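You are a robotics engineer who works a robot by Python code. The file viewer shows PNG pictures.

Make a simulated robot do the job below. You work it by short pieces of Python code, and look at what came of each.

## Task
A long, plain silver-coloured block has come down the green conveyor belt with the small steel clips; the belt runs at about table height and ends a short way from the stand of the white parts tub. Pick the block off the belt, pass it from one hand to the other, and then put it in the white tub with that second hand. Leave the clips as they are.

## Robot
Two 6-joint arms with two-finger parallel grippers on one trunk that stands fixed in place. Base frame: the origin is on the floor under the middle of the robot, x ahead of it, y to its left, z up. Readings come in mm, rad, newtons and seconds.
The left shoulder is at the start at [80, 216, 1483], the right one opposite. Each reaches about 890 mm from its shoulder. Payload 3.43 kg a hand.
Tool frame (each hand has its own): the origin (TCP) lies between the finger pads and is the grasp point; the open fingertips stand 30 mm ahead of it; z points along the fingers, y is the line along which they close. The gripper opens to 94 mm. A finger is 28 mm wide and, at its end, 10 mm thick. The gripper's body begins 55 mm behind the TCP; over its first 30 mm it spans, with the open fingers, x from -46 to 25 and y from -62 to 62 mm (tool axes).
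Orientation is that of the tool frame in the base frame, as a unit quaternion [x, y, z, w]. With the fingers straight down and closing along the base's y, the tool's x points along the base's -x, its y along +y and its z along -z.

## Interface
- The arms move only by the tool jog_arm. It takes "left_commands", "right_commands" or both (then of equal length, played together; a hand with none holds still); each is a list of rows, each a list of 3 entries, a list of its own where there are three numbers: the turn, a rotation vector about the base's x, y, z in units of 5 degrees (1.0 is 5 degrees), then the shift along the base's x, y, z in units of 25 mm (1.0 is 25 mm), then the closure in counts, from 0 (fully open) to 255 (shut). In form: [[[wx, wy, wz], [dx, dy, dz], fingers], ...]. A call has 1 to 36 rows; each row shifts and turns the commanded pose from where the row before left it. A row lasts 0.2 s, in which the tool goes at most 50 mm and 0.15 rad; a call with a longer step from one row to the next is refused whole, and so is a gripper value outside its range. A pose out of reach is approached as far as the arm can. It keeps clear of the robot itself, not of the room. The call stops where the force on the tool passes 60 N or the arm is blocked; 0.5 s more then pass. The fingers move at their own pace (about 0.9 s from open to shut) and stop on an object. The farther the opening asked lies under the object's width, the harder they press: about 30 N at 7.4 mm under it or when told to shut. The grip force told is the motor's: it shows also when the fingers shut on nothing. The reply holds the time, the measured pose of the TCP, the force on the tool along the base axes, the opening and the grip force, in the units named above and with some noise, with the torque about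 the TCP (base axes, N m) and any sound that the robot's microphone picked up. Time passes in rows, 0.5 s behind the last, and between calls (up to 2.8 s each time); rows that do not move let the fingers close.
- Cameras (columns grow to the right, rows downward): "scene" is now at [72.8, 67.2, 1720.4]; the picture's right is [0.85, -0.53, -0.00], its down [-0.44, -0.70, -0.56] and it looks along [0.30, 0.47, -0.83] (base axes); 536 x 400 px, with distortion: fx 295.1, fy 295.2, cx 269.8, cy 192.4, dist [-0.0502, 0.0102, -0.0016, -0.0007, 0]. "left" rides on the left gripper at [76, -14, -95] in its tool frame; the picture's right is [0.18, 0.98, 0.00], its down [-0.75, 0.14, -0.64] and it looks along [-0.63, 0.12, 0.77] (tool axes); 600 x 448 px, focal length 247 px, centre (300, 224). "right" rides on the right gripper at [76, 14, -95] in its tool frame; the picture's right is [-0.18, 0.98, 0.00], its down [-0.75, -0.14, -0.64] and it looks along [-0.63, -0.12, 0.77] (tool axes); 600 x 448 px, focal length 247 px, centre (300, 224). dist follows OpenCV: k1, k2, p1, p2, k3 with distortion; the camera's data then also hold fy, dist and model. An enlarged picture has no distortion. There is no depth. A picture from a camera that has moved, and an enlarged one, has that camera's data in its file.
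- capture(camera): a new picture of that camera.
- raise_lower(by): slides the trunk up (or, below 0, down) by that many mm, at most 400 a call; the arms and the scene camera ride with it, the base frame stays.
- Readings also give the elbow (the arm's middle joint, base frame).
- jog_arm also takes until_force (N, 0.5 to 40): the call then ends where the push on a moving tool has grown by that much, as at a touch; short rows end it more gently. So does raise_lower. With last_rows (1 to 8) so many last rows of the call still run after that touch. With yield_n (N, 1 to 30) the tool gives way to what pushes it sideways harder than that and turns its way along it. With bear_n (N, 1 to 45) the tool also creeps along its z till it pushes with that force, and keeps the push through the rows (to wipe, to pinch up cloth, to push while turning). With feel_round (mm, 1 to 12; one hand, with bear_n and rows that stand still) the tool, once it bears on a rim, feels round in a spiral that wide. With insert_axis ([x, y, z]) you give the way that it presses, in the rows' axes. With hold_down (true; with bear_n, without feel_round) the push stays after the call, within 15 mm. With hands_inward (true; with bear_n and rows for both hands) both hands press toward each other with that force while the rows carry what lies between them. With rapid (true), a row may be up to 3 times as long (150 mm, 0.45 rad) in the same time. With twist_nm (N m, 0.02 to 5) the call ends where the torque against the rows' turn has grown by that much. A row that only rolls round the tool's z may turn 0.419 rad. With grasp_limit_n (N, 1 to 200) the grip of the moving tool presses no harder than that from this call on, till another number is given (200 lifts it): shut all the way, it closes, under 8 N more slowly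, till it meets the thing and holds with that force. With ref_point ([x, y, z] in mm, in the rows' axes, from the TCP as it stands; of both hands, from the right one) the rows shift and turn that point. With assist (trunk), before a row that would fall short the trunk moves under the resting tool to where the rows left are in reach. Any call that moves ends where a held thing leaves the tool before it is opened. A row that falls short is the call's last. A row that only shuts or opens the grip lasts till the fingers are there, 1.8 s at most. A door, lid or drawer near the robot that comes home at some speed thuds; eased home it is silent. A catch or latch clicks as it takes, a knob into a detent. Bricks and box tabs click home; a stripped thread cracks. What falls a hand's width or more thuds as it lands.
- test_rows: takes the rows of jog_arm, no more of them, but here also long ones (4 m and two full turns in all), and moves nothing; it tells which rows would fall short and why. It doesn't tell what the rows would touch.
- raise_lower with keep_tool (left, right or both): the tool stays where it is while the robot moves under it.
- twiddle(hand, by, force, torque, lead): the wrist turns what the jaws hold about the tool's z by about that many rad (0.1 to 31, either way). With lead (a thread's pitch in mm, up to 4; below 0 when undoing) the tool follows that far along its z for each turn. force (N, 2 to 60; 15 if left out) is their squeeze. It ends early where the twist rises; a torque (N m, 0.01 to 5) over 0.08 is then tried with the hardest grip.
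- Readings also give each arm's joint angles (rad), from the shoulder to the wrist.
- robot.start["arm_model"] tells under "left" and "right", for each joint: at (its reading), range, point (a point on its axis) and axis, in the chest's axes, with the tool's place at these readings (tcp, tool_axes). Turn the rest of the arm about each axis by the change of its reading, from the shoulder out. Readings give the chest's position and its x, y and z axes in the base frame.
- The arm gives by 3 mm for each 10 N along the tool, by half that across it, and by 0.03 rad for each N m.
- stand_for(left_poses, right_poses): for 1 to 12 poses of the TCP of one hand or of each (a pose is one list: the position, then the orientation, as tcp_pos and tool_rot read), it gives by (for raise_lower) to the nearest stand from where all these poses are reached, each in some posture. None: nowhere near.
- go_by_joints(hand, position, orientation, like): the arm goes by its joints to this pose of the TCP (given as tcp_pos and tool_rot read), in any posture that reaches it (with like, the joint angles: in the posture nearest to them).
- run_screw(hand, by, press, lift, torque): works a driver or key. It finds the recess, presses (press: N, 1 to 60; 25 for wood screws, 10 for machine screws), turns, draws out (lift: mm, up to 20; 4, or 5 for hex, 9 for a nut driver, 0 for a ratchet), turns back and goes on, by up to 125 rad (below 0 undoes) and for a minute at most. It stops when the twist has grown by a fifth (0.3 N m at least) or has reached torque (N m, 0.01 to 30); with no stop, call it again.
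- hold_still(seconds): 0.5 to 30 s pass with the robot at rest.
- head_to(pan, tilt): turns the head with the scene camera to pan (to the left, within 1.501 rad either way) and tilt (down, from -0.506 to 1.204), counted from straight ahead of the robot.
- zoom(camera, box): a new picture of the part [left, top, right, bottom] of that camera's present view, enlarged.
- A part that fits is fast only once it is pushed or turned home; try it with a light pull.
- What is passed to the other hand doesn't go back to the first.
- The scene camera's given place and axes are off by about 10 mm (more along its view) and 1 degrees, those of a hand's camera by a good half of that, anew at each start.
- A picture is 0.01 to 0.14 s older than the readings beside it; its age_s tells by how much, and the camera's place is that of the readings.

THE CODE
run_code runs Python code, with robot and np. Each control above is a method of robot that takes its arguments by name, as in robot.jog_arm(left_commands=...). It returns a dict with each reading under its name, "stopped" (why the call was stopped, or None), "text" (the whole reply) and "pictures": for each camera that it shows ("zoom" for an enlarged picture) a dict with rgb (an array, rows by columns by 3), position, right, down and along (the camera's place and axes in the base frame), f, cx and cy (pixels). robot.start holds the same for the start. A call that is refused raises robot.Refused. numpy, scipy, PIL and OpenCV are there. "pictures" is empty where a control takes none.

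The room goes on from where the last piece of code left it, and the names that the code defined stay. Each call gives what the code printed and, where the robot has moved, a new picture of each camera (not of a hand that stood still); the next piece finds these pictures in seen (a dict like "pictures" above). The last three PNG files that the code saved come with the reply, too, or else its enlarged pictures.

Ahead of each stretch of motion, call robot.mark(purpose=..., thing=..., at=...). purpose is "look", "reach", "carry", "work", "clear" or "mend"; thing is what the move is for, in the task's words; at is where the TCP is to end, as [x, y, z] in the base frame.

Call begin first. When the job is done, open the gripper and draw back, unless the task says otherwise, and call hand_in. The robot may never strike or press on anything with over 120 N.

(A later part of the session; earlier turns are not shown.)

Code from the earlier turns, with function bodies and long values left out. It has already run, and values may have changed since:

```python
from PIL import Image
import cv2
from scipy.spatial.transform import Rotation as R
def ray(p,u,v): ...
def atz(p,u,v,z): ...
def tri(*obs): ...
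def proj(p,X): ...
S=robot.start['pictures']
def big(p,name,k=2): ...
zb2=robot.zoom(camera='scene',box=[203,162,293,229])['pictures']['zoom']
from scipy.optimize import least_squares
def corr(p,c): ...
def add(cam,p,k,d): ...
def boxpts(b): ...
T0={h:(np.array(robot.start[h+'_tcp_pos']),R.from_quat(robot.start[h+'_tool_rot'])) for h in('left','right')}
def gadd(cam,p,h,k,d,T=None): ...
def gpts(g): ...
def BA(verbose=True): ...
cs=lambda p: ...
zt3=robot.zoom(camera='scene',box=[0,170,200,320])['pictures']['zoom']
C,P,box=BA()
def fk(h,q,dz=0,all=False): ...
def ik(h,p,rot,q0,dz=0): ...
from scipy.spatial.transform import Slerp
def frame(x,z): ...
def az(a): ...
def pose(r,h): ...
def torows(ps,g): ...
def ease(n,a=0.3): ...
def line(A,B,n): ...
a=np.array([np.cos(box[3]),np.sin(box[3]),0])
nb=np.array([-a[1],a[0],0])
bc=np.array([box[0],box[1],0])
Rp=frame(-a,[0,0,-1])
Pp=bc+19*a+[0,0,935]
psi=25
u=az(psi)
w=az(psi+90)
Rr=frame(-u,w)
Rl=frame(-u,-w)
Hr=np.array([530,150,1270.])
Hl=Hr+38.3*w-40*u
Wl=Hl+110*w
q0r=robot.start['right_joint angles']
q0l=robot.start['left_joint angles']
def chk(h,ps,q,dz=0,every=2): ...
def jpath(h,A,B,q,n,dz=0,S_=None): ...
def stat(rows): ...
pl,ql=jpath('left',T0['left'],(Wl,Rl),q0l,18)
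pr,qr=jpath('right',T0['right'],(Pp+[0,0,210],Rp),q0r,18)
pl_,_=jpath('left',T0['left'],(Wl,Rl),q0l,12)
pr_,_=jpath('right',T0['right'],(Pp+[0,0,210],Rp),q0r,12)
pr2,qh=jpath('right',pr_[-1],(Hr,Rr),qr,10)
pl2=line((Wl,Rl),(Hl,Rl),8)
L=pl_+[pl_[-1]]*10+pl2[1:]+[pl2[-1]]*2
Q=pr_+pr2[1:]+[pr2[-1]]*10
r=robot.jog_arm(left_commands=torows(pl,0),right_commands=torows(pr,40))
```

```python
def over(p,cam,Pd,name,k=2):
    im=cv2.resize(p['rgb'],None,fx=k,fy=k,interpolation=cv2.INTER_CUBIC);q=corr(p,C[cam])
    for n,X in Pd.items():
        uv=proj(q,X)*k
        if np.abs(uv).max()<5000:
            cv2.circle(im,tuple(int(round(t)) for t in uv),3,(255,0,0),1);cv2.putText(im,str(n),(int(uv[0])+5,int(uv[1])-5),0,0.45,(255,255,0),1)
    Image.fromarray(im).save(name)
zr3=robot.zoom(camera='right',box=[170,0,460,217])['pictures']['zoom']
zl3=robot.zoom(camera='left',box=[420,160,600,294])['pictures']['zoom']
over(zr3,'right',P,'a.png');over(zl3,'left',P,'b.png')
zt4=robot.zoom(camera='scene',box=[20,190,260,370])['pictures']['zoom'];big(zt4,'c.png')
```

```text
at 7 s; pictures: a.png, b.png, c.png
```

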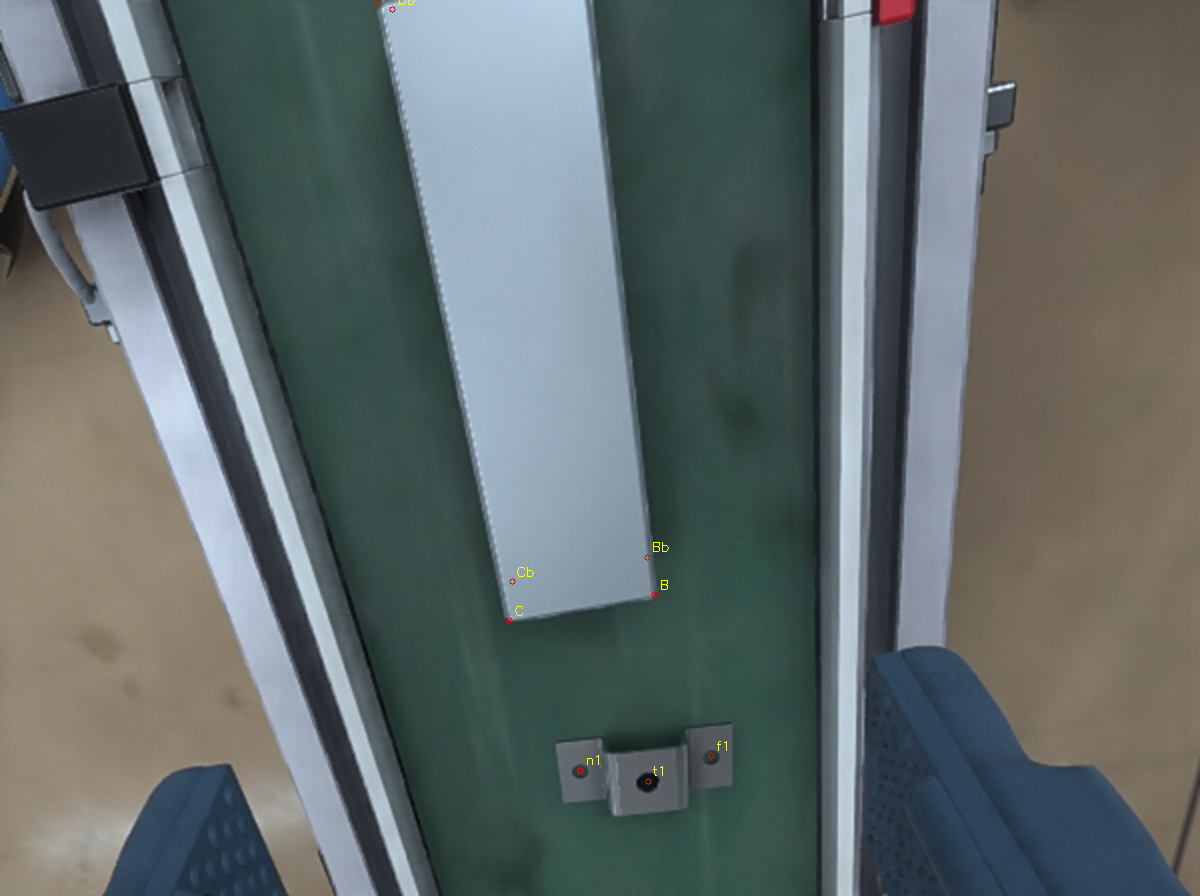

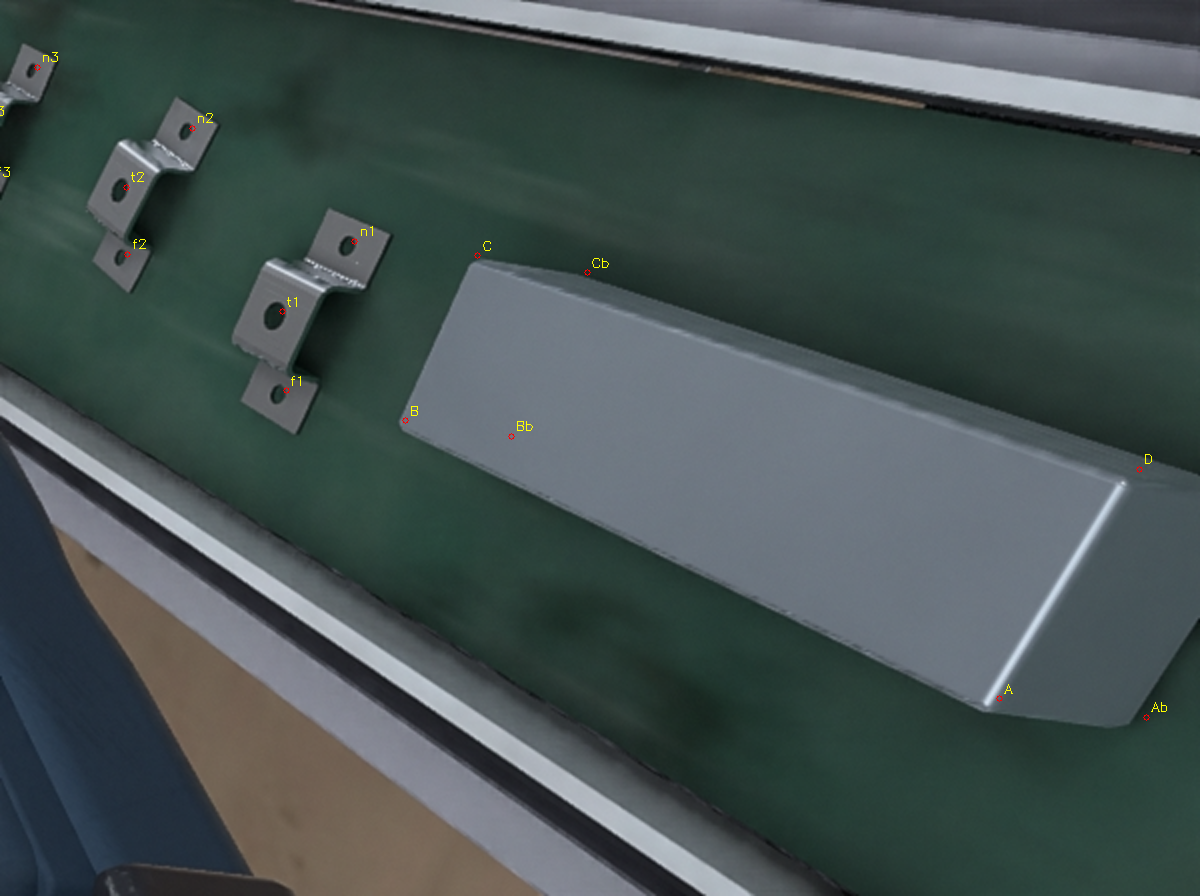

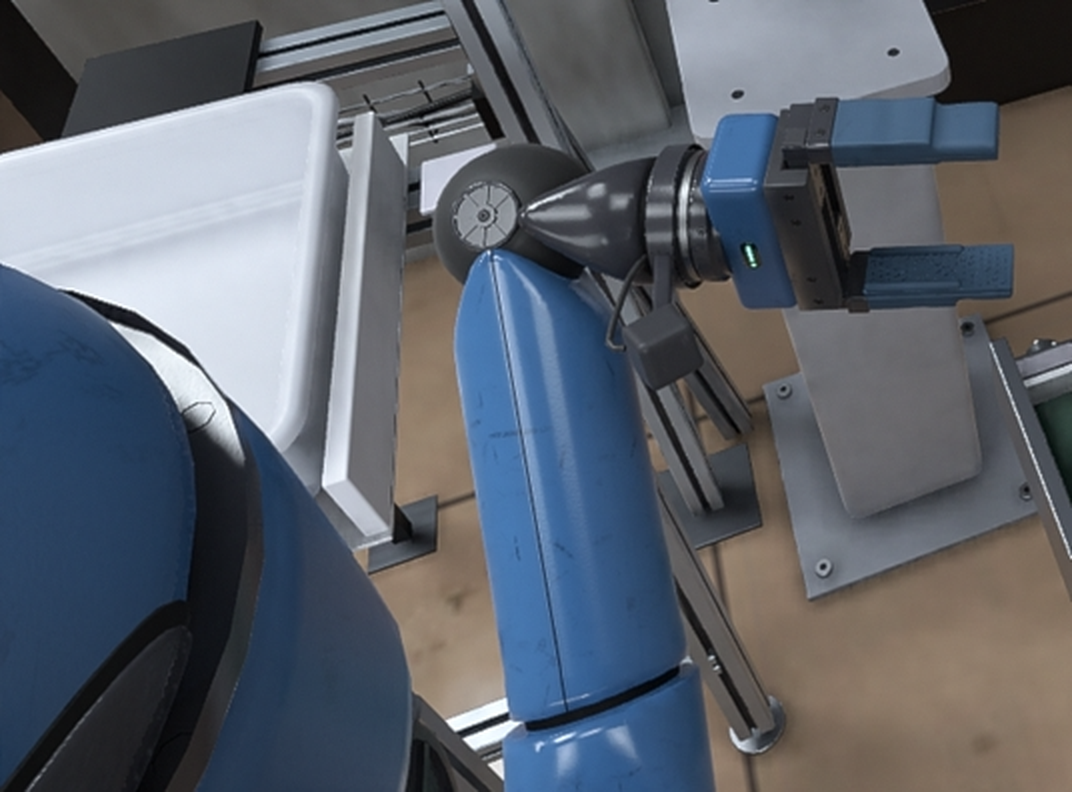

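```python
add('right',zr3,2,{'n1':(580,771.5),'t1':(648,782),'f1':(711,757.5),'B':(657,596),'C':(510,621),'D':(379,5)})
add('left',zl3,2,{'n1':(347,245),'t1':(274,316),'f1':(278,394),'n2':(186,131),'t2':(119.5,190),'f2':(121,257.5),'n3':(32,70),'B':(398,428),'C':(474,260),'A':(983,712),'D':(1126,480),'Ab':(1128,728)})
r=robot.raise_lower(by=-170)
print(r['text'])
zr4=robot.zoom(camera='right',box=[100,0,520,314])['pictures']['zoom']
zl4=robot.zoom(camera='left',box=[330,130,570,309])['pictures']['zoom']
C,P,box=BA()
over(zr4,'right',P,'a.png');over(zl4,'left',P,'b.png')
zt5=robot.zoom(camera='scene',box=[0,130,220,295])['pictures']['zoom'];big(zt5,'c.png')
```

```text
clock: 9.2
left_tcp_pos: [430.6, 268.1, 1101.5]
left_tool_rot: [-0.153, 0.69, -0.69, 0.155]
left_wrist_force: [-0.9, 0.9, 0.3]
left_wrist_torque: [-0.01, 0.03, 0.01]
left_gripper_width: 93.9
left_grasp_force: 0.3
left_joint angles: [0.737, 0.096, 0.0, 2.068, 1.74, -1.817, 0.613]
left_elbow: [132.2, 265.3, 955.5]
right_tcp_pos: [593.7, 142.2, 976.8]
right_tool_rot: [0.381, 0.925, -0.001, -0.001]
right_wrist_force: [0.2, 0.1, 0.2]
right_wrist_torque: [0.04, 0.02, -0.02]
right_gripper_width: 78.8
right_grasp_force: 0.0
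right_joint angles: [-0.607, 0.923, 0.0, 0.946, 0.002, -1.873, 1.389]
right_elbow: [335.5, -36.9, 1122.3]
trunk travel left (down, up): [-644.0, 196.0]
chest position: [-0.3, 0.5, 1311.5]
chest axes: [[1.0, 0.0, 0.0001], [0.0, 1.0, 0.0], [-0.0001, 0.0, 1.0]]
head pan, tilt: [0.421, 0.723]
cost 28.1123750050872 279 box [579.984 155.827 930.493  -0.786 143.008  45.179  30.381] [0.37  0.266 0.623 0.003 0.343 0.39  0.476] grip [ 13.431  48.088  29.98   24.669  21.597  39.336 -64.749]
{'scene': array([-1.445, 10.067, -2.935,  0.003, -0.003,  0.021]), 'left': array([ -1.454,  -4.481, -10.8  ,  -0.01 ,  -0.003,   0.007]), 'right': array([-2.134, -4.545,  9.367, -0.003, -0.   , -0.002])}
[]
at 9 s; pictures: scene, right, left, a.png, b.png, c.png
```

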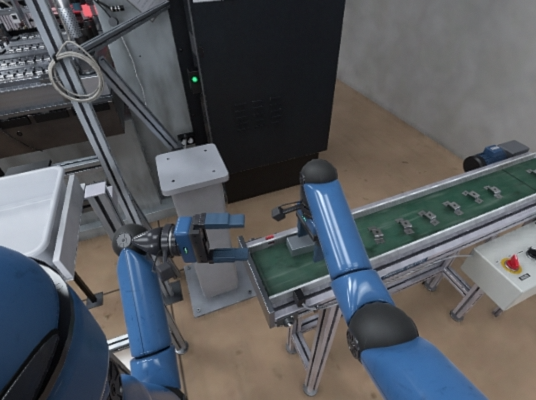

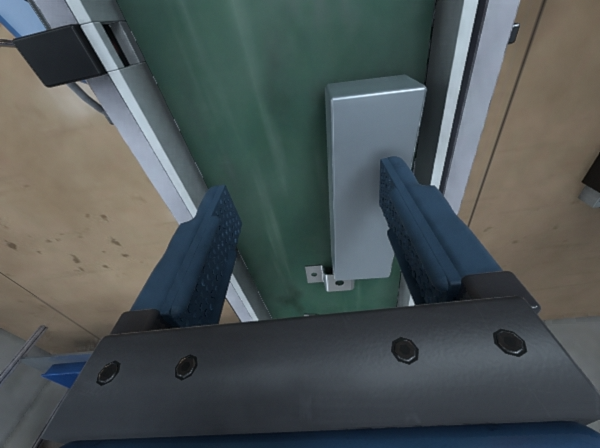

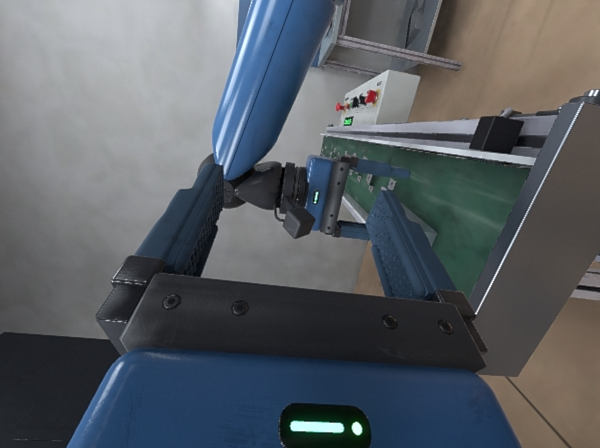

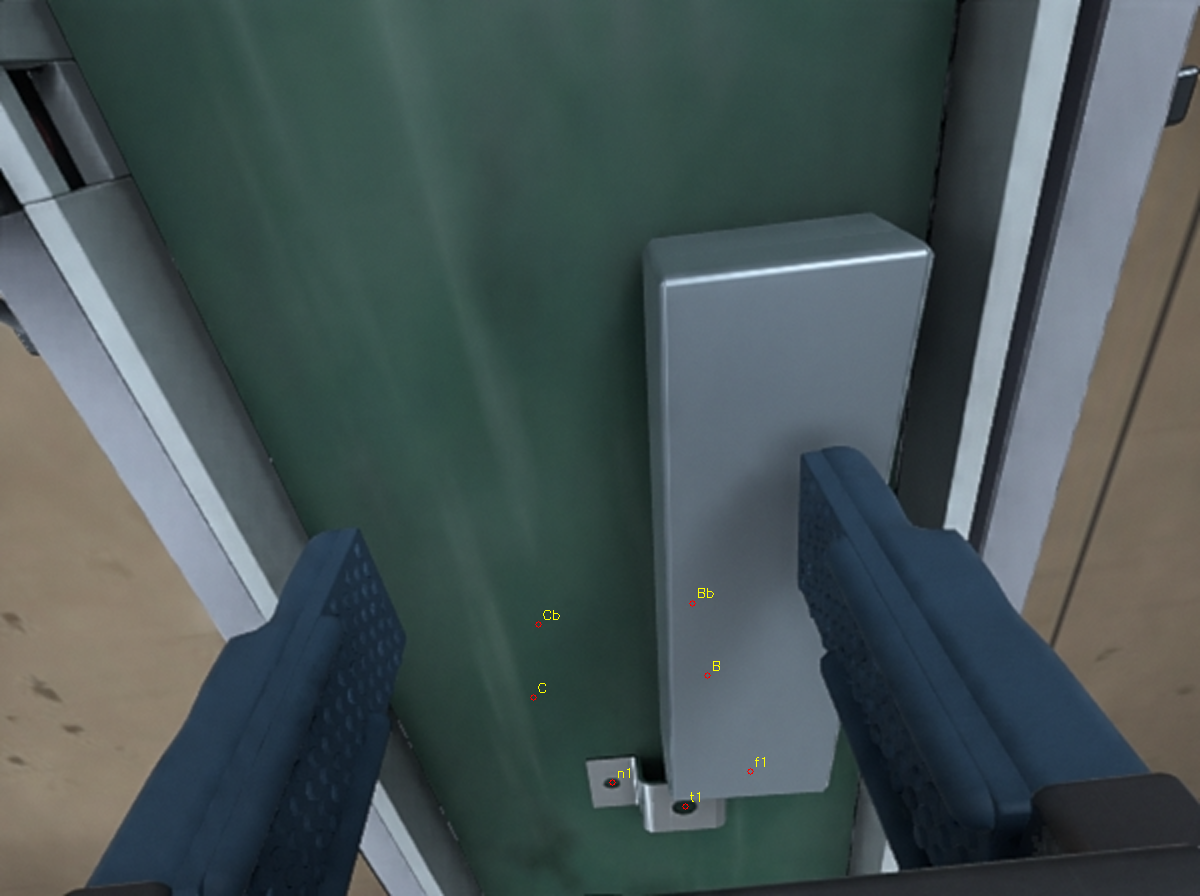

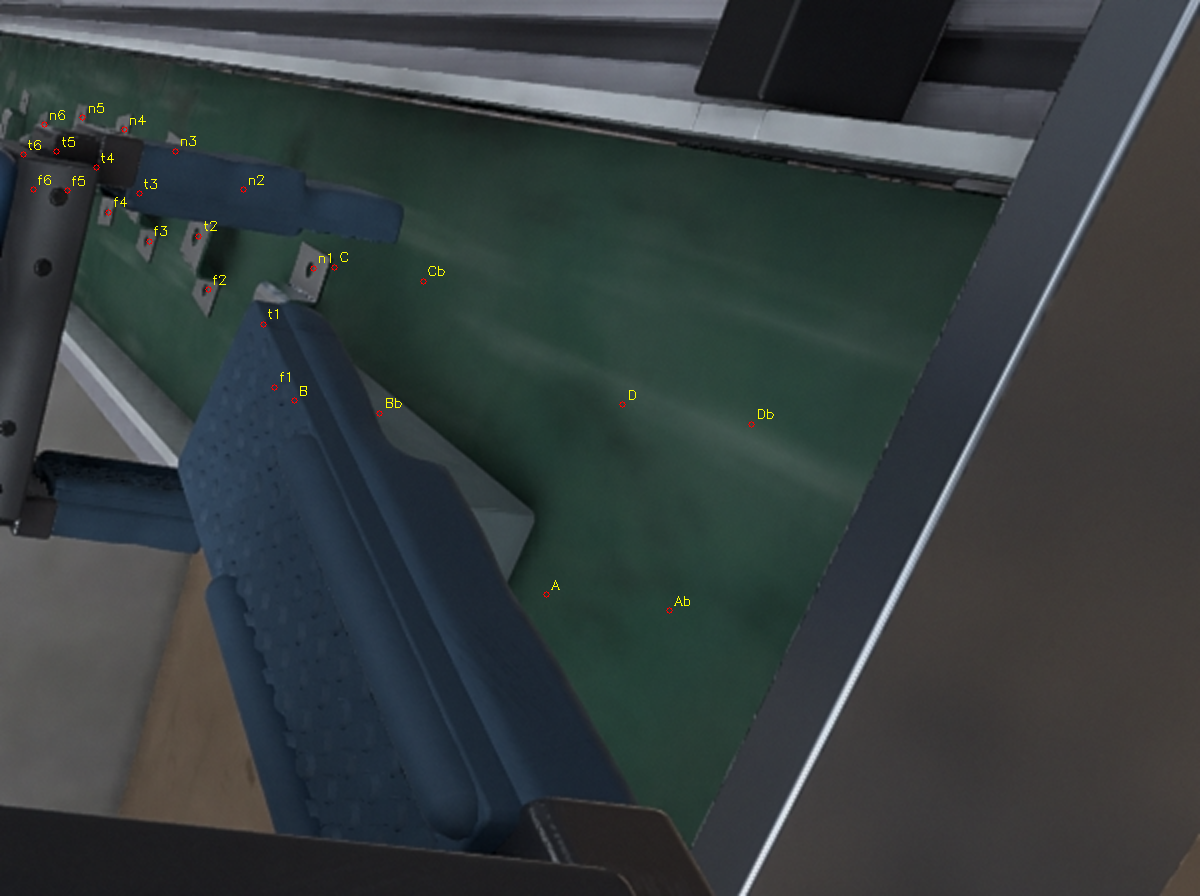

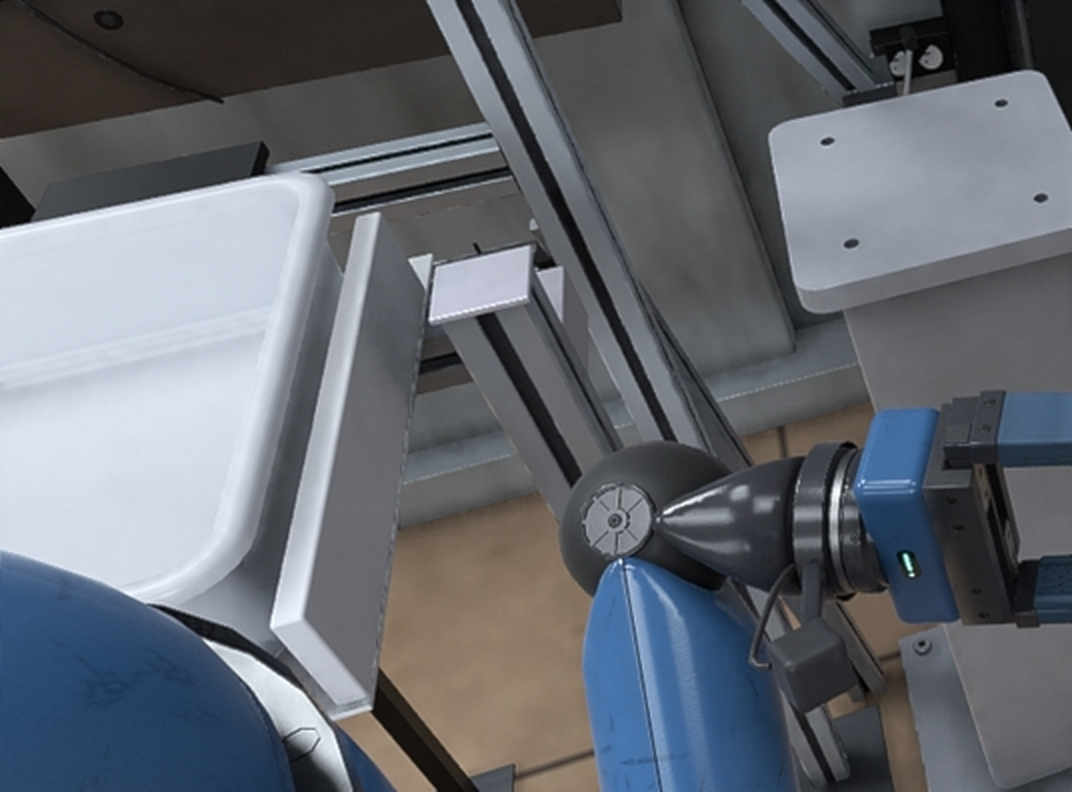

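```python
def fitbox(ob,b0):
    def f(x):
        Pq=boxpts(np.r_[x[0],x[1],box[2],x[2],box[4:]])
        return np.concatenate([proj(corr(p,C[c]),Pq[n])-np.array(uv)/k for c,p,k,d in ob for n,uv in d.items()])
    s=least_squares(f,b0);print(s.x,np.degrees(s.x[2]),s.fun.round(1));return np.r_[s.x[0],s.x[1],box[2],s.x[2],box[4:]]
b2=fitbox([('right',zr4,2,{'D':(662,283),'A':(935,249),'Db':(646,240),'Ab':(872,211),'B':(829,792),'C':(670,800)})],[640,150,-0.7])
P2=dict(P);P2.update(boxpts(b2));print(boxpts(b2))
zr5=robot.zoom(camera='right',box=[200,40,560,309]);print(zr5.get('clock'));zr5=zr5['pictures']['zoom']
over(zr5,'right',P2,'a.png')
zs5=robot.zoom(camera='scene',box=[240,190,400,310])['pictures']['zoom'];over(zs5,'scene',P2,'b.png')
a2=np.array([np.cos(b2[3]),np.sin(b2[3]),0]);n2=np.array([-a2[1],a2[0],0]);c2=np.array([b2[0],b2[1],0])
cr=lambda p:corr(p,C['right']);cl=lambda p:corr(p,C['left'])
for uv in [(958,5),(932,215),(898,470),(850,860)]:
    X=atz(cr(zr4),uv[0]/2,uv[1]/2,900)-c2;print('rail foot',X@a2,X@n2)
for z in (920,925,930,935):
  for uv in [(1043,5),(945,520)]:
    X=atz(cr(zr4),uv[0]/2,uv[1]/2,z)-c2;print('rail top',z,X@a2,X@n2)
```

```text
[642.293 146.282  -0.857] -49.113093395144126 [-0.9 -1.5 -0.5 -0.3  0.2  1.   1.2  1.9 -1.1 -1.6  1.5 -0.8]
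{'A': array([612.567, 215.126, 930.493]), 'B': array([706.175, 107.012, 930.493]), 'C': array([672.019,  77.439, 930.493]), 'D': array([578.411, 185.553, 930.493]), 'Ab': array([612.567, 215.126, 900.112]), 'Bb': array([706.175, 107.012, 900.112]), 'Cb': array([672.019,  77.439, 900.112]), 'Db': array([578.411, 185.553, 900.112])}
None
rail foot -101.69177720954434 31.57874733784656
rail foot -70.2220850867436 33.99224271175808
rail foot -14.457706233408897 37.674117411951755
rail foot 159.90627565620784 50.78572111459025
rail top 920 -100.53910195605593 36.07753375194446
rail top 920 -11.534925748768112 41.87999432483316
rail top 925 -100.63928113078696 33.611104088798065
rail top 925 -14.775613804617365 39.208825067006885
rail top 930 -100.73946030551808 31.1446744256516
rail top 930 -18.01630186046669 36.537655809180514
rail top 935 -100.83963948024916 28.678244762505106
rail top 935 -21.25698991631594 33.86648655135423
at 9 s; pictures: a.png, b.png
```

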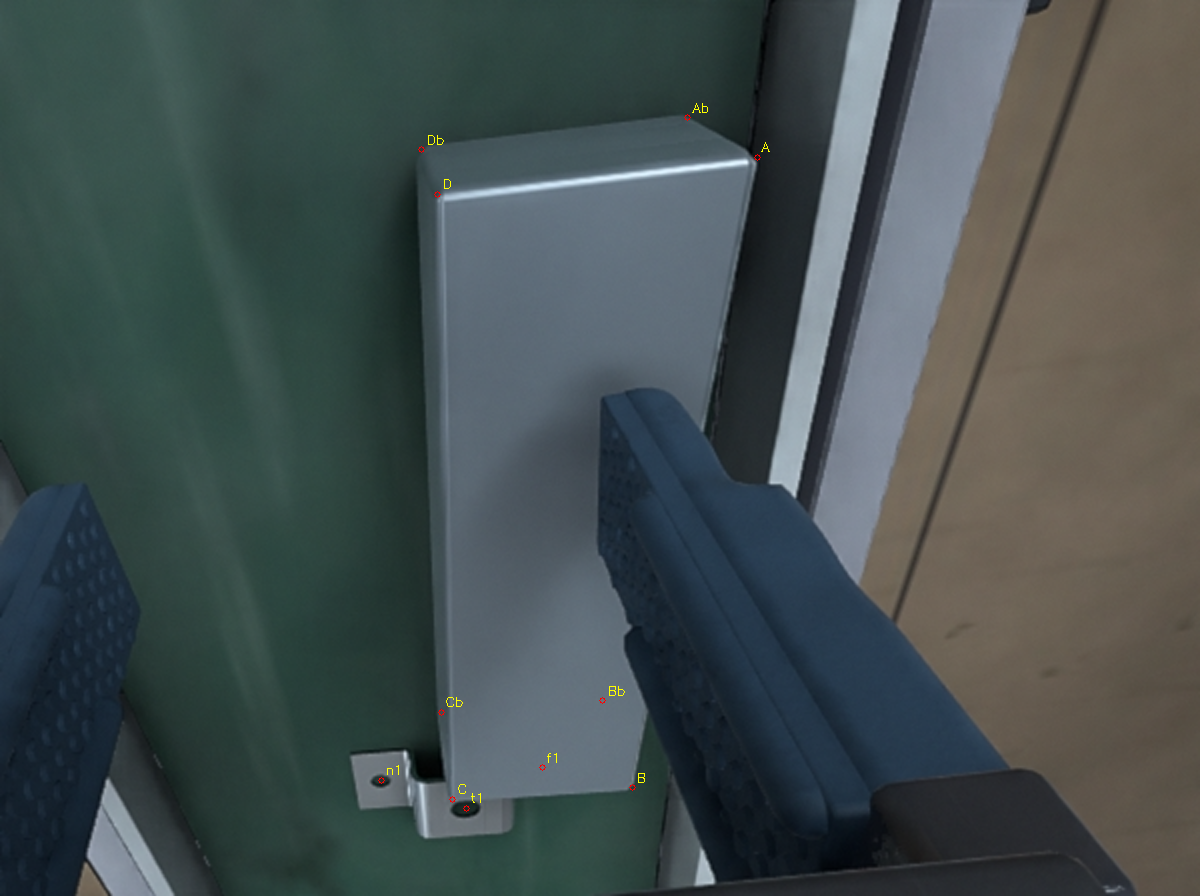

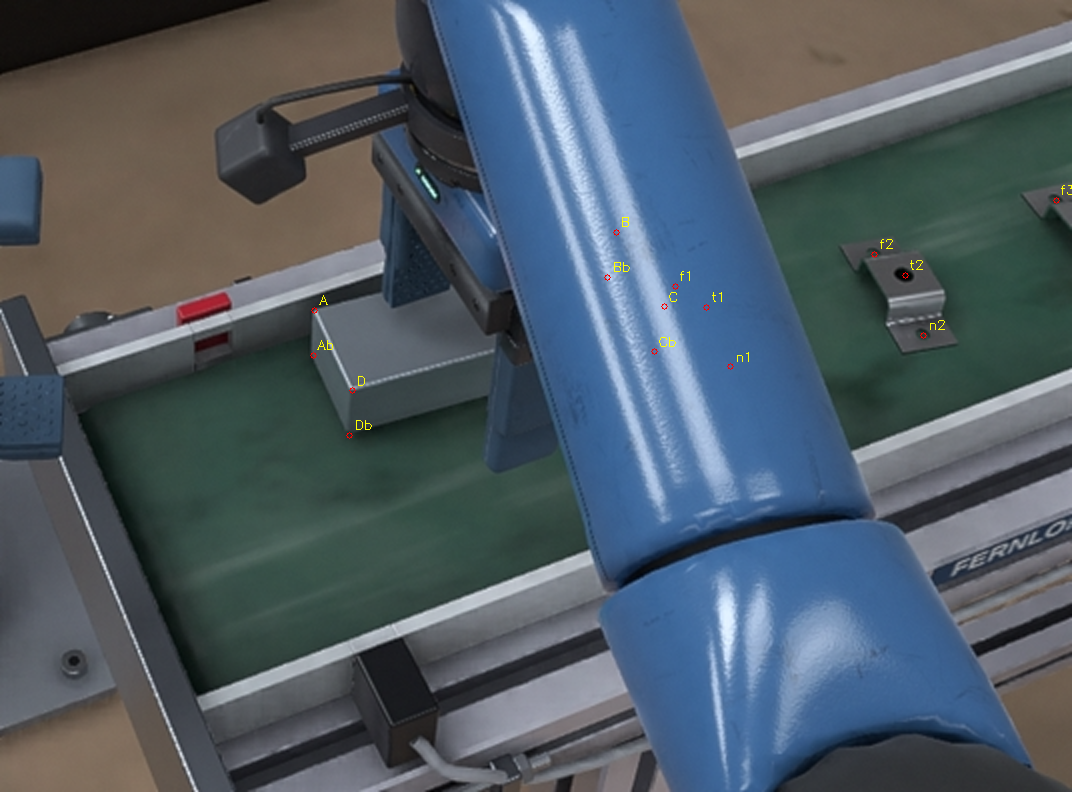

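```python
def bf(X): X=X-c2;return np.array([X@a2,X@n2,X[2]])
for z in (918,921,924,927):
    print(z)
    for p,k,uvs in [(cr(zr4),2,[(1043,5),(945,520)]),(cr(zr3),2,[(829,25),(832,300),(837,800)]),(cs(zs5),2,[(100,360),(300,296),(800,141)]),(cs(zb2),1,[(200,102),(330,22)])]:
        print('   ',[ (bf(atz(p,u_/k,v_/k,z))[1]-0.0735*(bf(atz(p,u_/k,v_/k,z))[0]-19)).round(1) for u_,v_ in uvs])
Tr=pose(r,'right')
for uv in [(802,452),(850,446),(868,458),(358,528),(310,540)]:
    o,d=ray(cr(zr4),uv[0]/2,uv[1]/2);o=Tr[1].inv().apply(o-Tr[0]);d=Tr[1].inv().apply(d);print('tip',o+d*(13.4-o[0])/d[0])
for uv in [(915,527),(958,531),(268,622),(228,640)]:
    o,d=ray(cr(zr4),uv[0]/2,uv[1]/2);o=Tr[1].inv().apply(o-Tr[0]);d=Tr[1].inv().apply(d);print('step',o+d*(13.4-o[0])/d[0])
for n,p1,p2 in [('guard far',(541,238),(380,212)),('guard near',(510,681),(302,619)),('guard near in',(481,688),(271,626)),('guard near bot',(566,738),(366,700)),('cap',(693,335),(530,300)),('rim far',(484,206),(318,176))]:
    print(n,tri((cs(zt3),p1[0]/2,p1[1]/2),(cs(zt5),p2[0]/2,p2[1]/2)))
e1,e2=az(45),az(135)
for z in (1060,1080,1100,1120):
    print(z,'far edge',[(atz(cs(p),u_/2,v_/2,z)@e1).round() for p,u_,v_ in [(zt3,0,312),(zt3,400,212),(zt5,0,230),(zt5,250,178)]],'right edge',[(atz(cs(p),u_/2,v_/2,z)@e2).round() for p,u_,v_ in [(zt3,495,270),(zt3,465,560),(zt5,325,240),(zt5,260,500)]])
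zf=robot.zoom(camera='left',box=[335,140,435,250])['pictures']['zoom'];big(zf,'a.png')
```

```text
918
    [np.float64(45.8), np.float64(45.1)]
    [np.float64(41.3), np.float64(42.0), np.float64(43.7)]
    [np.float64(48.5), np.float64(48.3), np.float64(44.8)]
    [np.float64(44.7), np.float64(45.5)]
921
    [np.float64(44.4), np.float64(43.6)]
    [np.float64(40.7), np.float64(41.3), np.float64(43.0)]
    [np.float64(46.2), np.float64(45.9), np.float64(42.4)]
    [np.float64(42.7), np.float64(43.6)]
924
    [np.float64(42.9), np.float64(42.2)]
    [np.float64(40.0), np.float64(40.7), np.float64(42.4)]
    [np.float64(43.8), np.float64(43.6), np.float64(40.1)]
    [np.float64(40.7), np.float64(41.6)]
927
    [np.float64(41.4), np.float64(40.7)]
    [np.float64(39.4), np.float64(40.1), np.float64(41.7)]
    [np.float64(41.5), np.float64(41.3), np.float64(37.8)]
    [np.float64(38.8), np.float64(39.6)]
tip [13.4   40.551 30.421]
tip [13.4   48.479 29.71 ]
tip [13.4   49.885 24.554]
tip [ 13.4   -41.067  29.61 ]
tip [ 13.4   -50.172  28.055]
step [13.4   49.587  2.634]
step [13.4   54.441  0.103]
step [ 13.4   -49.889   3.443]
step [ 13.4   -55.504   0.171]
guard far (array([ 483.891,  816.146, 1071.172]), [0.3, 0.3])
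guard near (array([ 258.784,  590.915, 1071.102]), [0.2, 0.2])
guard near in (array([ 251.211,  602.237, 1069.466]), [0.1, 0.1])
guard near bot (array([ 260.655,  595.221, 1003.767]), [2.1, 2.1])
cap (array([ 463.044,  674.855, 1064.276]), [0.0, 0.0])
rim far (array([ 476.45 ,  842.678, 1096.056]), [0.0, 0.0])
1060 far edge [np.float64(993.0), np.float64(995.0), np.float64(1010.0), np.float64(1011.0)] right edge [np.float64(266.0), np.float64(266.0), np.float64(269.0), np.float64(271.0)]
1080 far edge [np.float64(966.0), np.float64(968.0), np.float64(974.0), np.float64(975.0)] right edge [np.float64(256.0), np.float64(256.0), np.float64(257.0), np.float64(259.0)]
1100 far edge [np.float64(940.0), np.float64(942.0), np.float64(938.0), np.float64(940.0)] right edge [np.float64(247.0), np.float64(247.0), np.float64(244.0), np.float64(246.0)]
1120 far edge [np.float64(914.0), np.float64(916.0), np.float64(903.0), np.float64(904.0)] right edge [np.float64(238.0), np.float64(238.0), np.float64(232.0), np.float64(233.0)]
at 9 s; pictures: a.png
```

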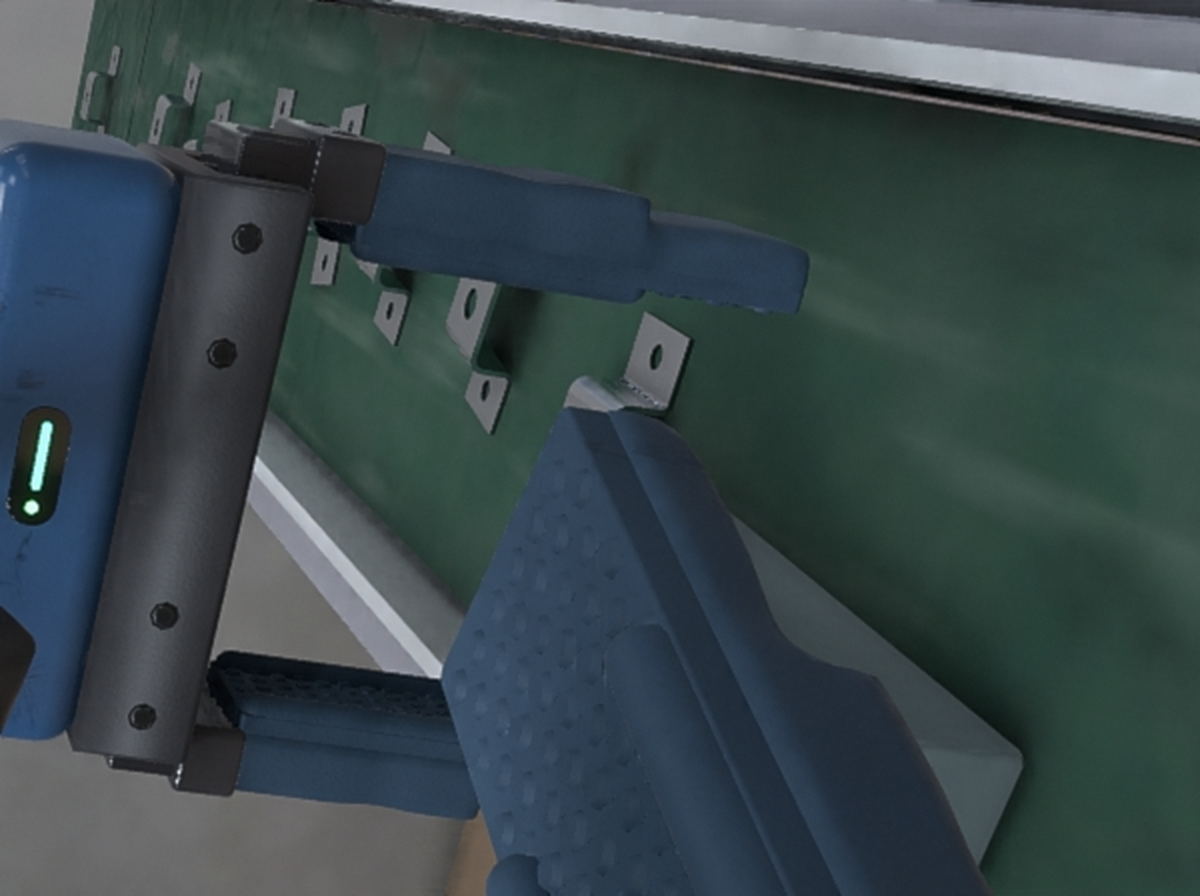

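```python
Rp=frame(-a2,[0,0,-1]);Pp=c2+20*a2+[0,0,934.5]
robot.mark(purpose='reach',thing='silver block',at=Pp.round(1).tolist())
ps=line(pose(r,'right'),(Pp+[0,0,34],Rp),5)
r=robot.jog_arm(right_commands=torows(ps,112))
print(r['text']);print(Pp)
zr6=robot.zoom(camera='right',box=[140,0,500,269])['pictures']['zoom']
over(zr6,'right',P2,'a.png')
Tr=pose(r,'right');print(bf(Tr[0]),np.degrees((Tr[1]*Rp.inv()).as_rotvec()))
```

```text
clock: 10.7
left_tcp_pos: [430.3, 268.1, 1100.8]
left_tool_rot: [-0.153, 0.69, -0.69, 0.155]
left_wrist_force: [-0.1, 0.1, 0.3]
left_wrist_torque: [-0.01, -0.01, 0.01]
left_gripper_width: 93.9
left_grasp_force: 0.1
left_joint angles: [0.737, 0.094, 0.0, 2.066, 1.74, -1.819, 0.609]
left_elbow: [131.7, 263.1, 956.3]
right_tcp_pos: [652.8, 130.0, 966.8]
right_tool_rot: [0.413, 0.911, 0.001, 0.0]
right_wrist_force: [0.1, -0.5, 0.3]
right_wrist_torque: [0.01, 0.02, 0.04]
right_gripper_width: 53.1
right_grasp_force: 0.2
right_joint angles: [-0.543, 1.248, 0.0, 0.244, 0.0, -1.492, 1.395]
right_elbow: [386.4, -32.3, 1232.5]
right joints allow a turn about the tool's z of: [1.571, -4.363]
trunk travel left (down, up): [-644.0, 196.0]
chest position: [0.5, 0.7, 1311.8]
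chest axes: [[1.0, 0.0, -0.0001], [0.0, 1.0, -0.0001], [0.0001, 0.0001, 1.0]]
head pan, tilt: [0.421, 0.723]
[655.384 131.162 934.5  ]
[ 19.187  -2.715 966.8  ] [ 0.104 -0.048  0.339]
at 11 s; pictures: scene, right, a.png
```

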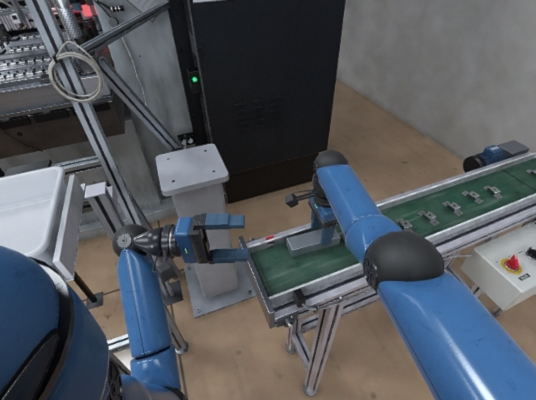

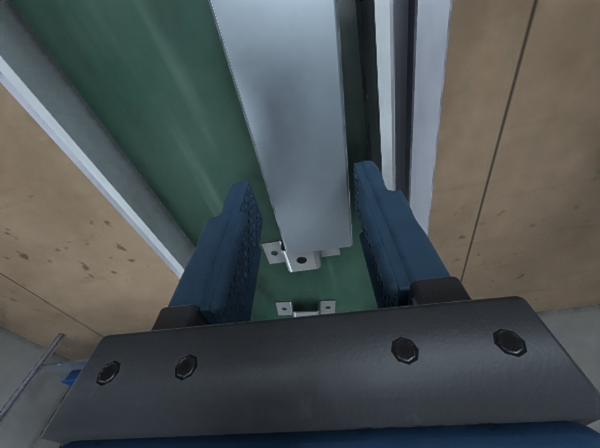

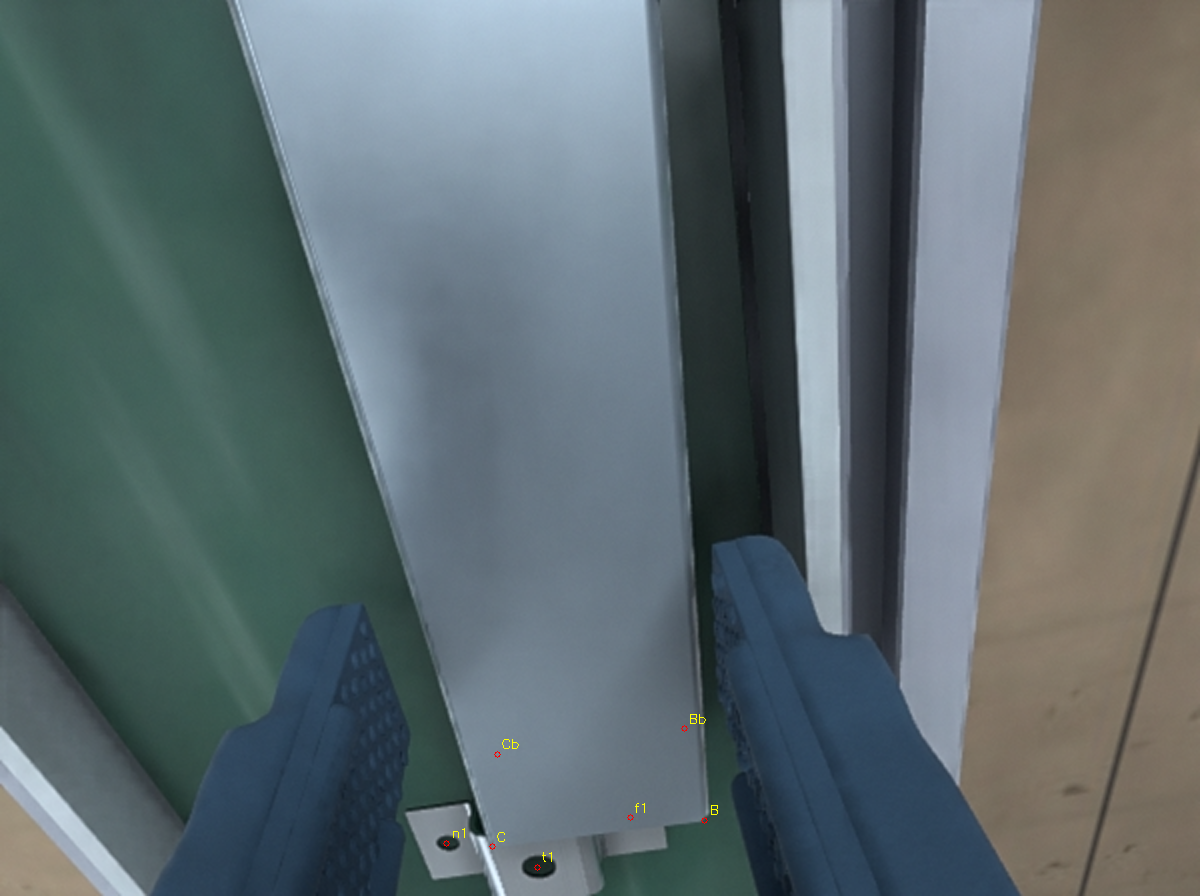

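```python
def tf(X,T): return T[1].inv().apply(X-T[0])
for uv in [(660,5),(679,300),(693,530),(708,815)]: print('far edge',tf(atz(cr(zr6),uv[0]/2,uv[1]/2,929.5),Tr))
for uv in [(229,5),(360,430),(412,600),(470,785)]: print('near edge',tf(atz(cr(zr6),uv[0]/2,uv[1]/2,929.5),Tr))
for uv in [(781,5),(795,300),(805,540)]: print('rail',tf(atz(cr(zr6),uv[0]/2,uv[1]/2,926),Tr))
for uv in [(712,544),(790,552),(363,603)]:
    o,d=ray(cr(zr6),uv[0]/2,uv[1]/2);o=tf(o,Tr);d=Tr[1].inv().apply(d);print('tip',o+d*(13.4-o[0])/d[0])
print(robot.stand_for(right_poses=[Pp.tolist()+Rp.as_quat().tolist()])['text'])
for dz in (-220,-240,-260,-280): print(dz,ik('right',Pp,Rp,[-.5,1.1,0,.6,0,-1.7,1.4],dz))
```

```text
far edge [75.373 26.945 37.411]
far edge [45.67  26.897 37.387]
far edge [12.342 26.717 37.359]
far edge [-52.295  25.885  37.304]
near edge [ 84.13  -19.782  37.334]
near edge [ 37.098 -20.291  37.294]
near edge [  8.328 -20.669  37.269]
near edge [-34.886 -20.955  37.233]
rail [72.882 40.837 40.935]
rail [41.933 42.912 40.913]
rail [ 5.408 45.138 40.887]
tip [13.4   28.525 29.74 ]
tip [13.4   38.604 23.518]
tip [ 13.4   -26.332  29.526]
by: None
-220 (array([-0.543,  1.267,  0.   ,  0.259,  0.   , -1.526,  1.4  ]), 5.181815396921545e-13)
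-240 (array([-0.543,  1.22 ,  0.   ,  0.421,  0.   , -1.641,  1.4  ]), 1.8474224070841598e-13)
-260 (array([-0.543,  1.217,  0.   ,  0.49 ,  0.   , -1.707,  1.4  ]), 1.934947442392298e-11)
-280 (array([-0.543,  1.226,  0.   ,  0.534,  0.   , -1.76 ,  1.4  ]), 6.439304843619193e-12)
at 11 s; pictures: scene
```

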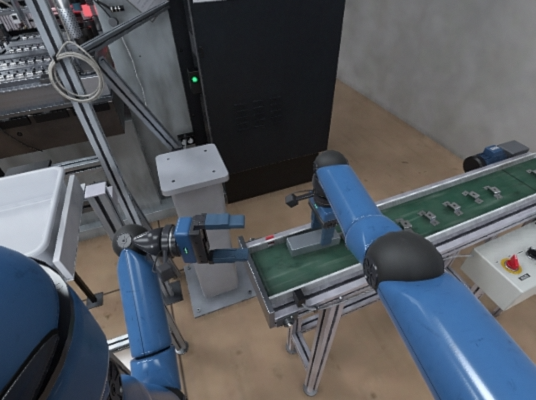

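```python
r=robot.raise_lower(by=-90,keep_tool='both')
print(r['text'])
Tr=pose(r,'right');print(bf(Tr[0]),np.degrees((Tr[1]*Rp.inv()).as_rotvec()))
Rp2=R.from_rotvec([0,0,np.radians(0.3)])*Rp
ps=[Tr]+[(Pp+[0,0,h],Rp2) for h in (29,24,18,12,6,0)]
print(robot.test_rows(right_commands=torows(ps,112))['text'])
zr7=robot.zoom(camera='right',box=[140,0,500,269])['pictures']['zoom']
over(zr7,'right',P2,'a.png')
zt6=robot.zoom(camera='scene',box=[0,110,220,275])['pictures']['zoom'];big(zt6,'c.png')
```

```text
clock: 13.2
left_tcp_pos: [430.9, 268.0, 1102.5]
left_tool_rot: [-0.153, 0.69, -0.69, 0.155]
left_wrist_force: [0.4, -0.9, -0.9]
left_wrist_torque: [0.01, 0.0, -0.05]
left_gripper_width: 93.9
left_grasp_force: 0.1
left_joint angles: [0.737, 0.124, 0.0, 2.108, 1.758, -1.806, 0.681]
left_elbow: [140.9, 269.9, 937.9]
right_tcp_pos: [654.7, 130.3, 966.9]
right_tool_rot: [0.413, 0.911, 0.002, 0.0]
right_wrist_force: [-1.2, 0.0, 0.5]
right_wrist_torque: [-0.03, -0.02, 0.01]
right_gripper_width: 53.1
right_grasp_force: 0.0
right_joint angles: [-0.543, 1.382, 0.0, 0.023, 0.0, -1.403, 1.395]
right_elbow: [389.8, -26.3, 1260.5]
right hand out of reach, approached as far as the arm can: row 1
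trunk travel left (down, up): [-620.0, 220.0]
chest position: [0.0, -0.0, 1291.9]
chest axes: [[1.0, 0.0, -0.0002], [0.0, 1.0, 0.0], [0.0002, 0.0, 1.0]]
head pan, tilt: [0.421, 0.723]
[ 20.204  -1.082 966.9  ] [ 0.208 -0.095  0.339]
right hand would fall short: row 5 (row 5: the arm is stretched; short by 7.0 mm and 0.0 rad; the last pose is in reach with the trunk moved by -50.0 mm; with assist the robot looks for a place from which the rows are in reach)
at 13 s; pictures: scene, a.png, c.png
```

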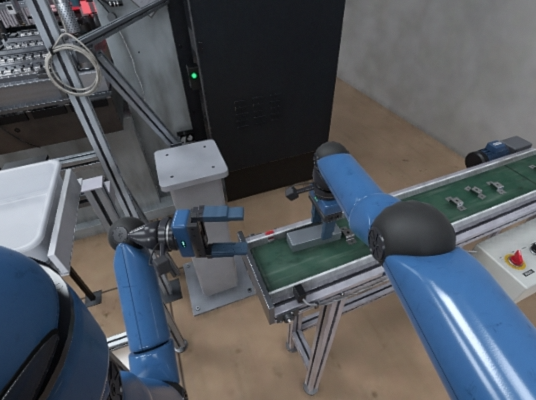

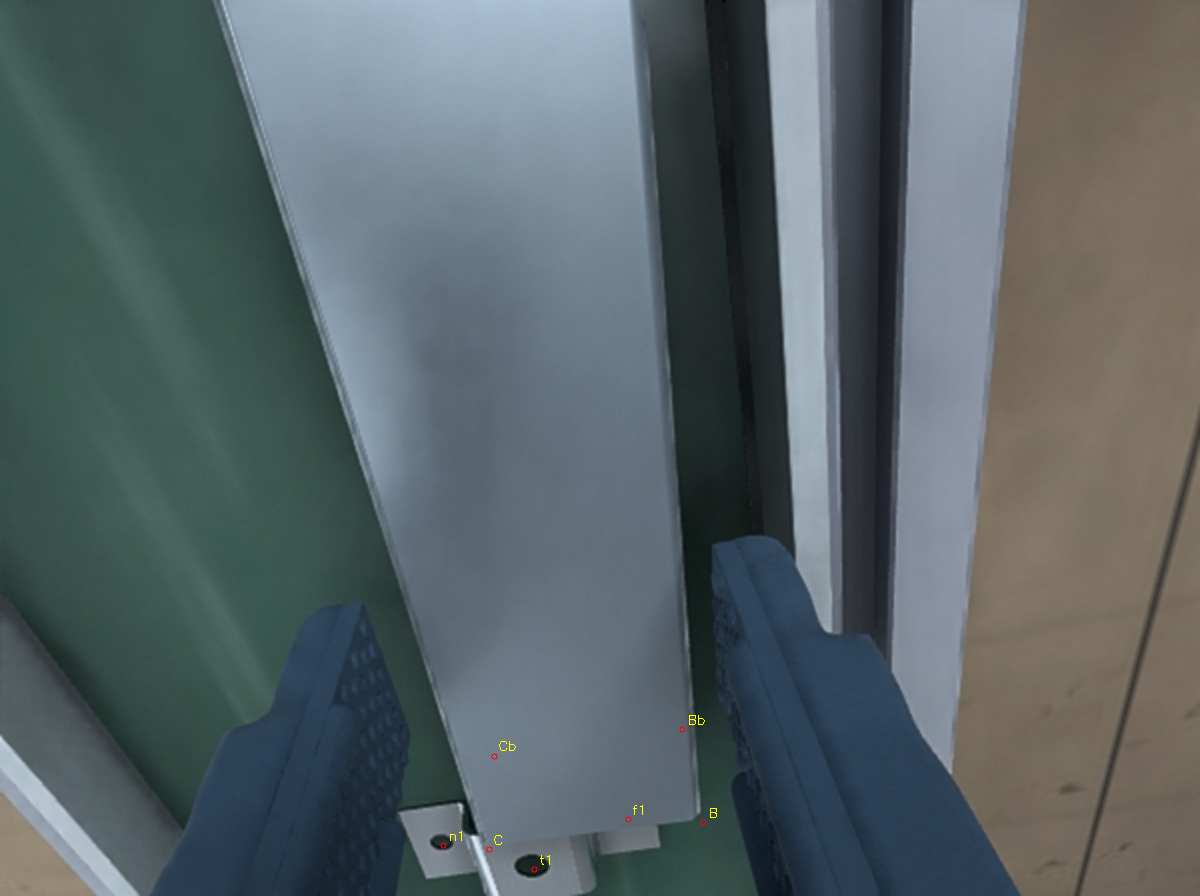

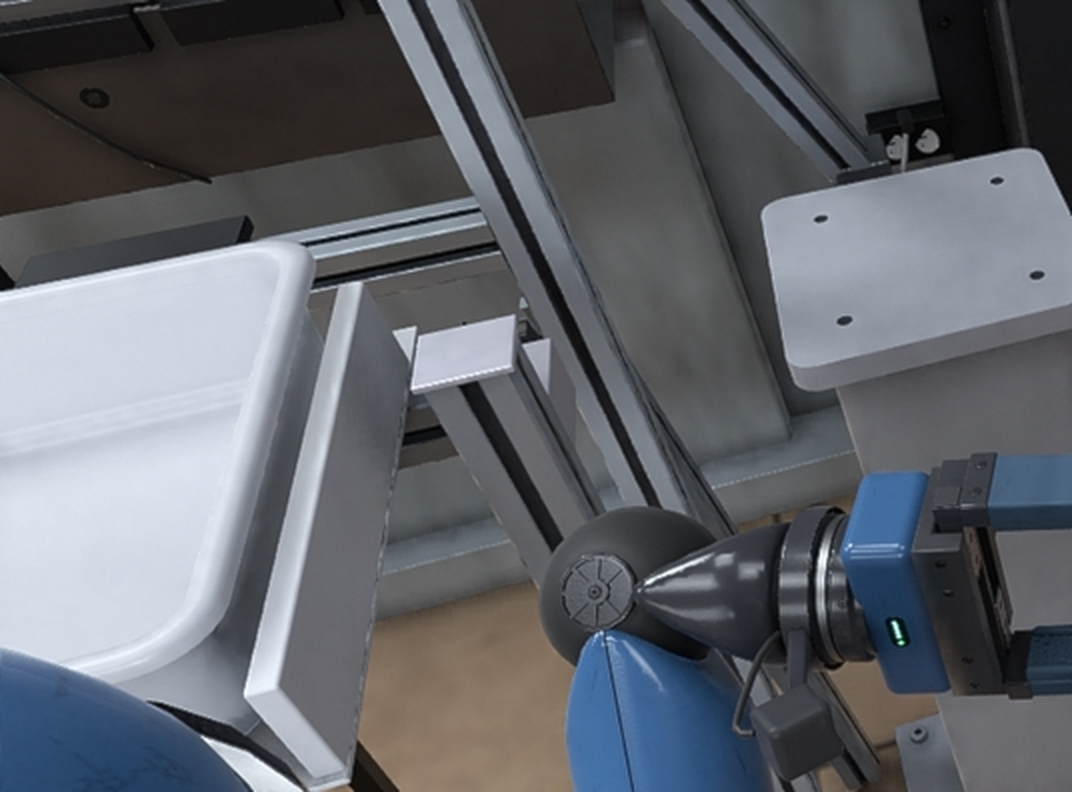

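```python
t=robot.capture(camera='right');print(t['text']);print([k for k in t])
def camT(h,p):
    p0=S[h];M0=np.array([p0['right'],p0['down'],p0['along']]).T;M=np.array([p['right'],p['down'],p['along']]).T
    dR=R.from_matrix(M@M0.T);return p['position']+dR.apply(T0[h][0]-p0['position']),dR*T0[h][1]
Tn=camT('right',t['pictures']['right']);print(Tn[0],bf(Tn[0]),camT('right',zr7)[0])
T7=camT('right',zr7)
for uv in [(647,5),(682,530),(699,812)]: print('far edge',tf(atz(cr(zr7),uv[0]/2,uv[1]/2,929.5),T7))
for uv in [(214,5),(402,600),(460,785)]: print('near edge',tf(atz(cr(zr7),uv[0]/2,uv[1]/2,929.5),T7))
for uv in [(766,5),(794,540)]: print('rail',tf(atz(cr(zr7),uv[0]/2,uv[1]/2,926),T7))
zr8=robot.zoom(camera='right',box=[140,0,500,269])['pictures']['zoom']
over(zr8,'right',P2,'a.png')
```

```text
taken
['stopped', 'text', 'taken', 'pictures']
[654.747 130.171 965.76 ] [ 20.332  -1.131 965.76 ] [654.747 130.171 965.76 ]
far edge [76.15  24.098 36.072]
far edge [13.911 23.648 36.27 ]
far edge [-49.117  22.827  36.47 ]
near edge [ 84.782 -22.267  35.937]
near edge [  9.944 -23.098  36.175]
near edge [-32.689 -23.66   36.309]
rail [73.763 37.592 39.611]
rail [ 7.052 41.831 39.834]
at 13 s; pictures: a.png
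```

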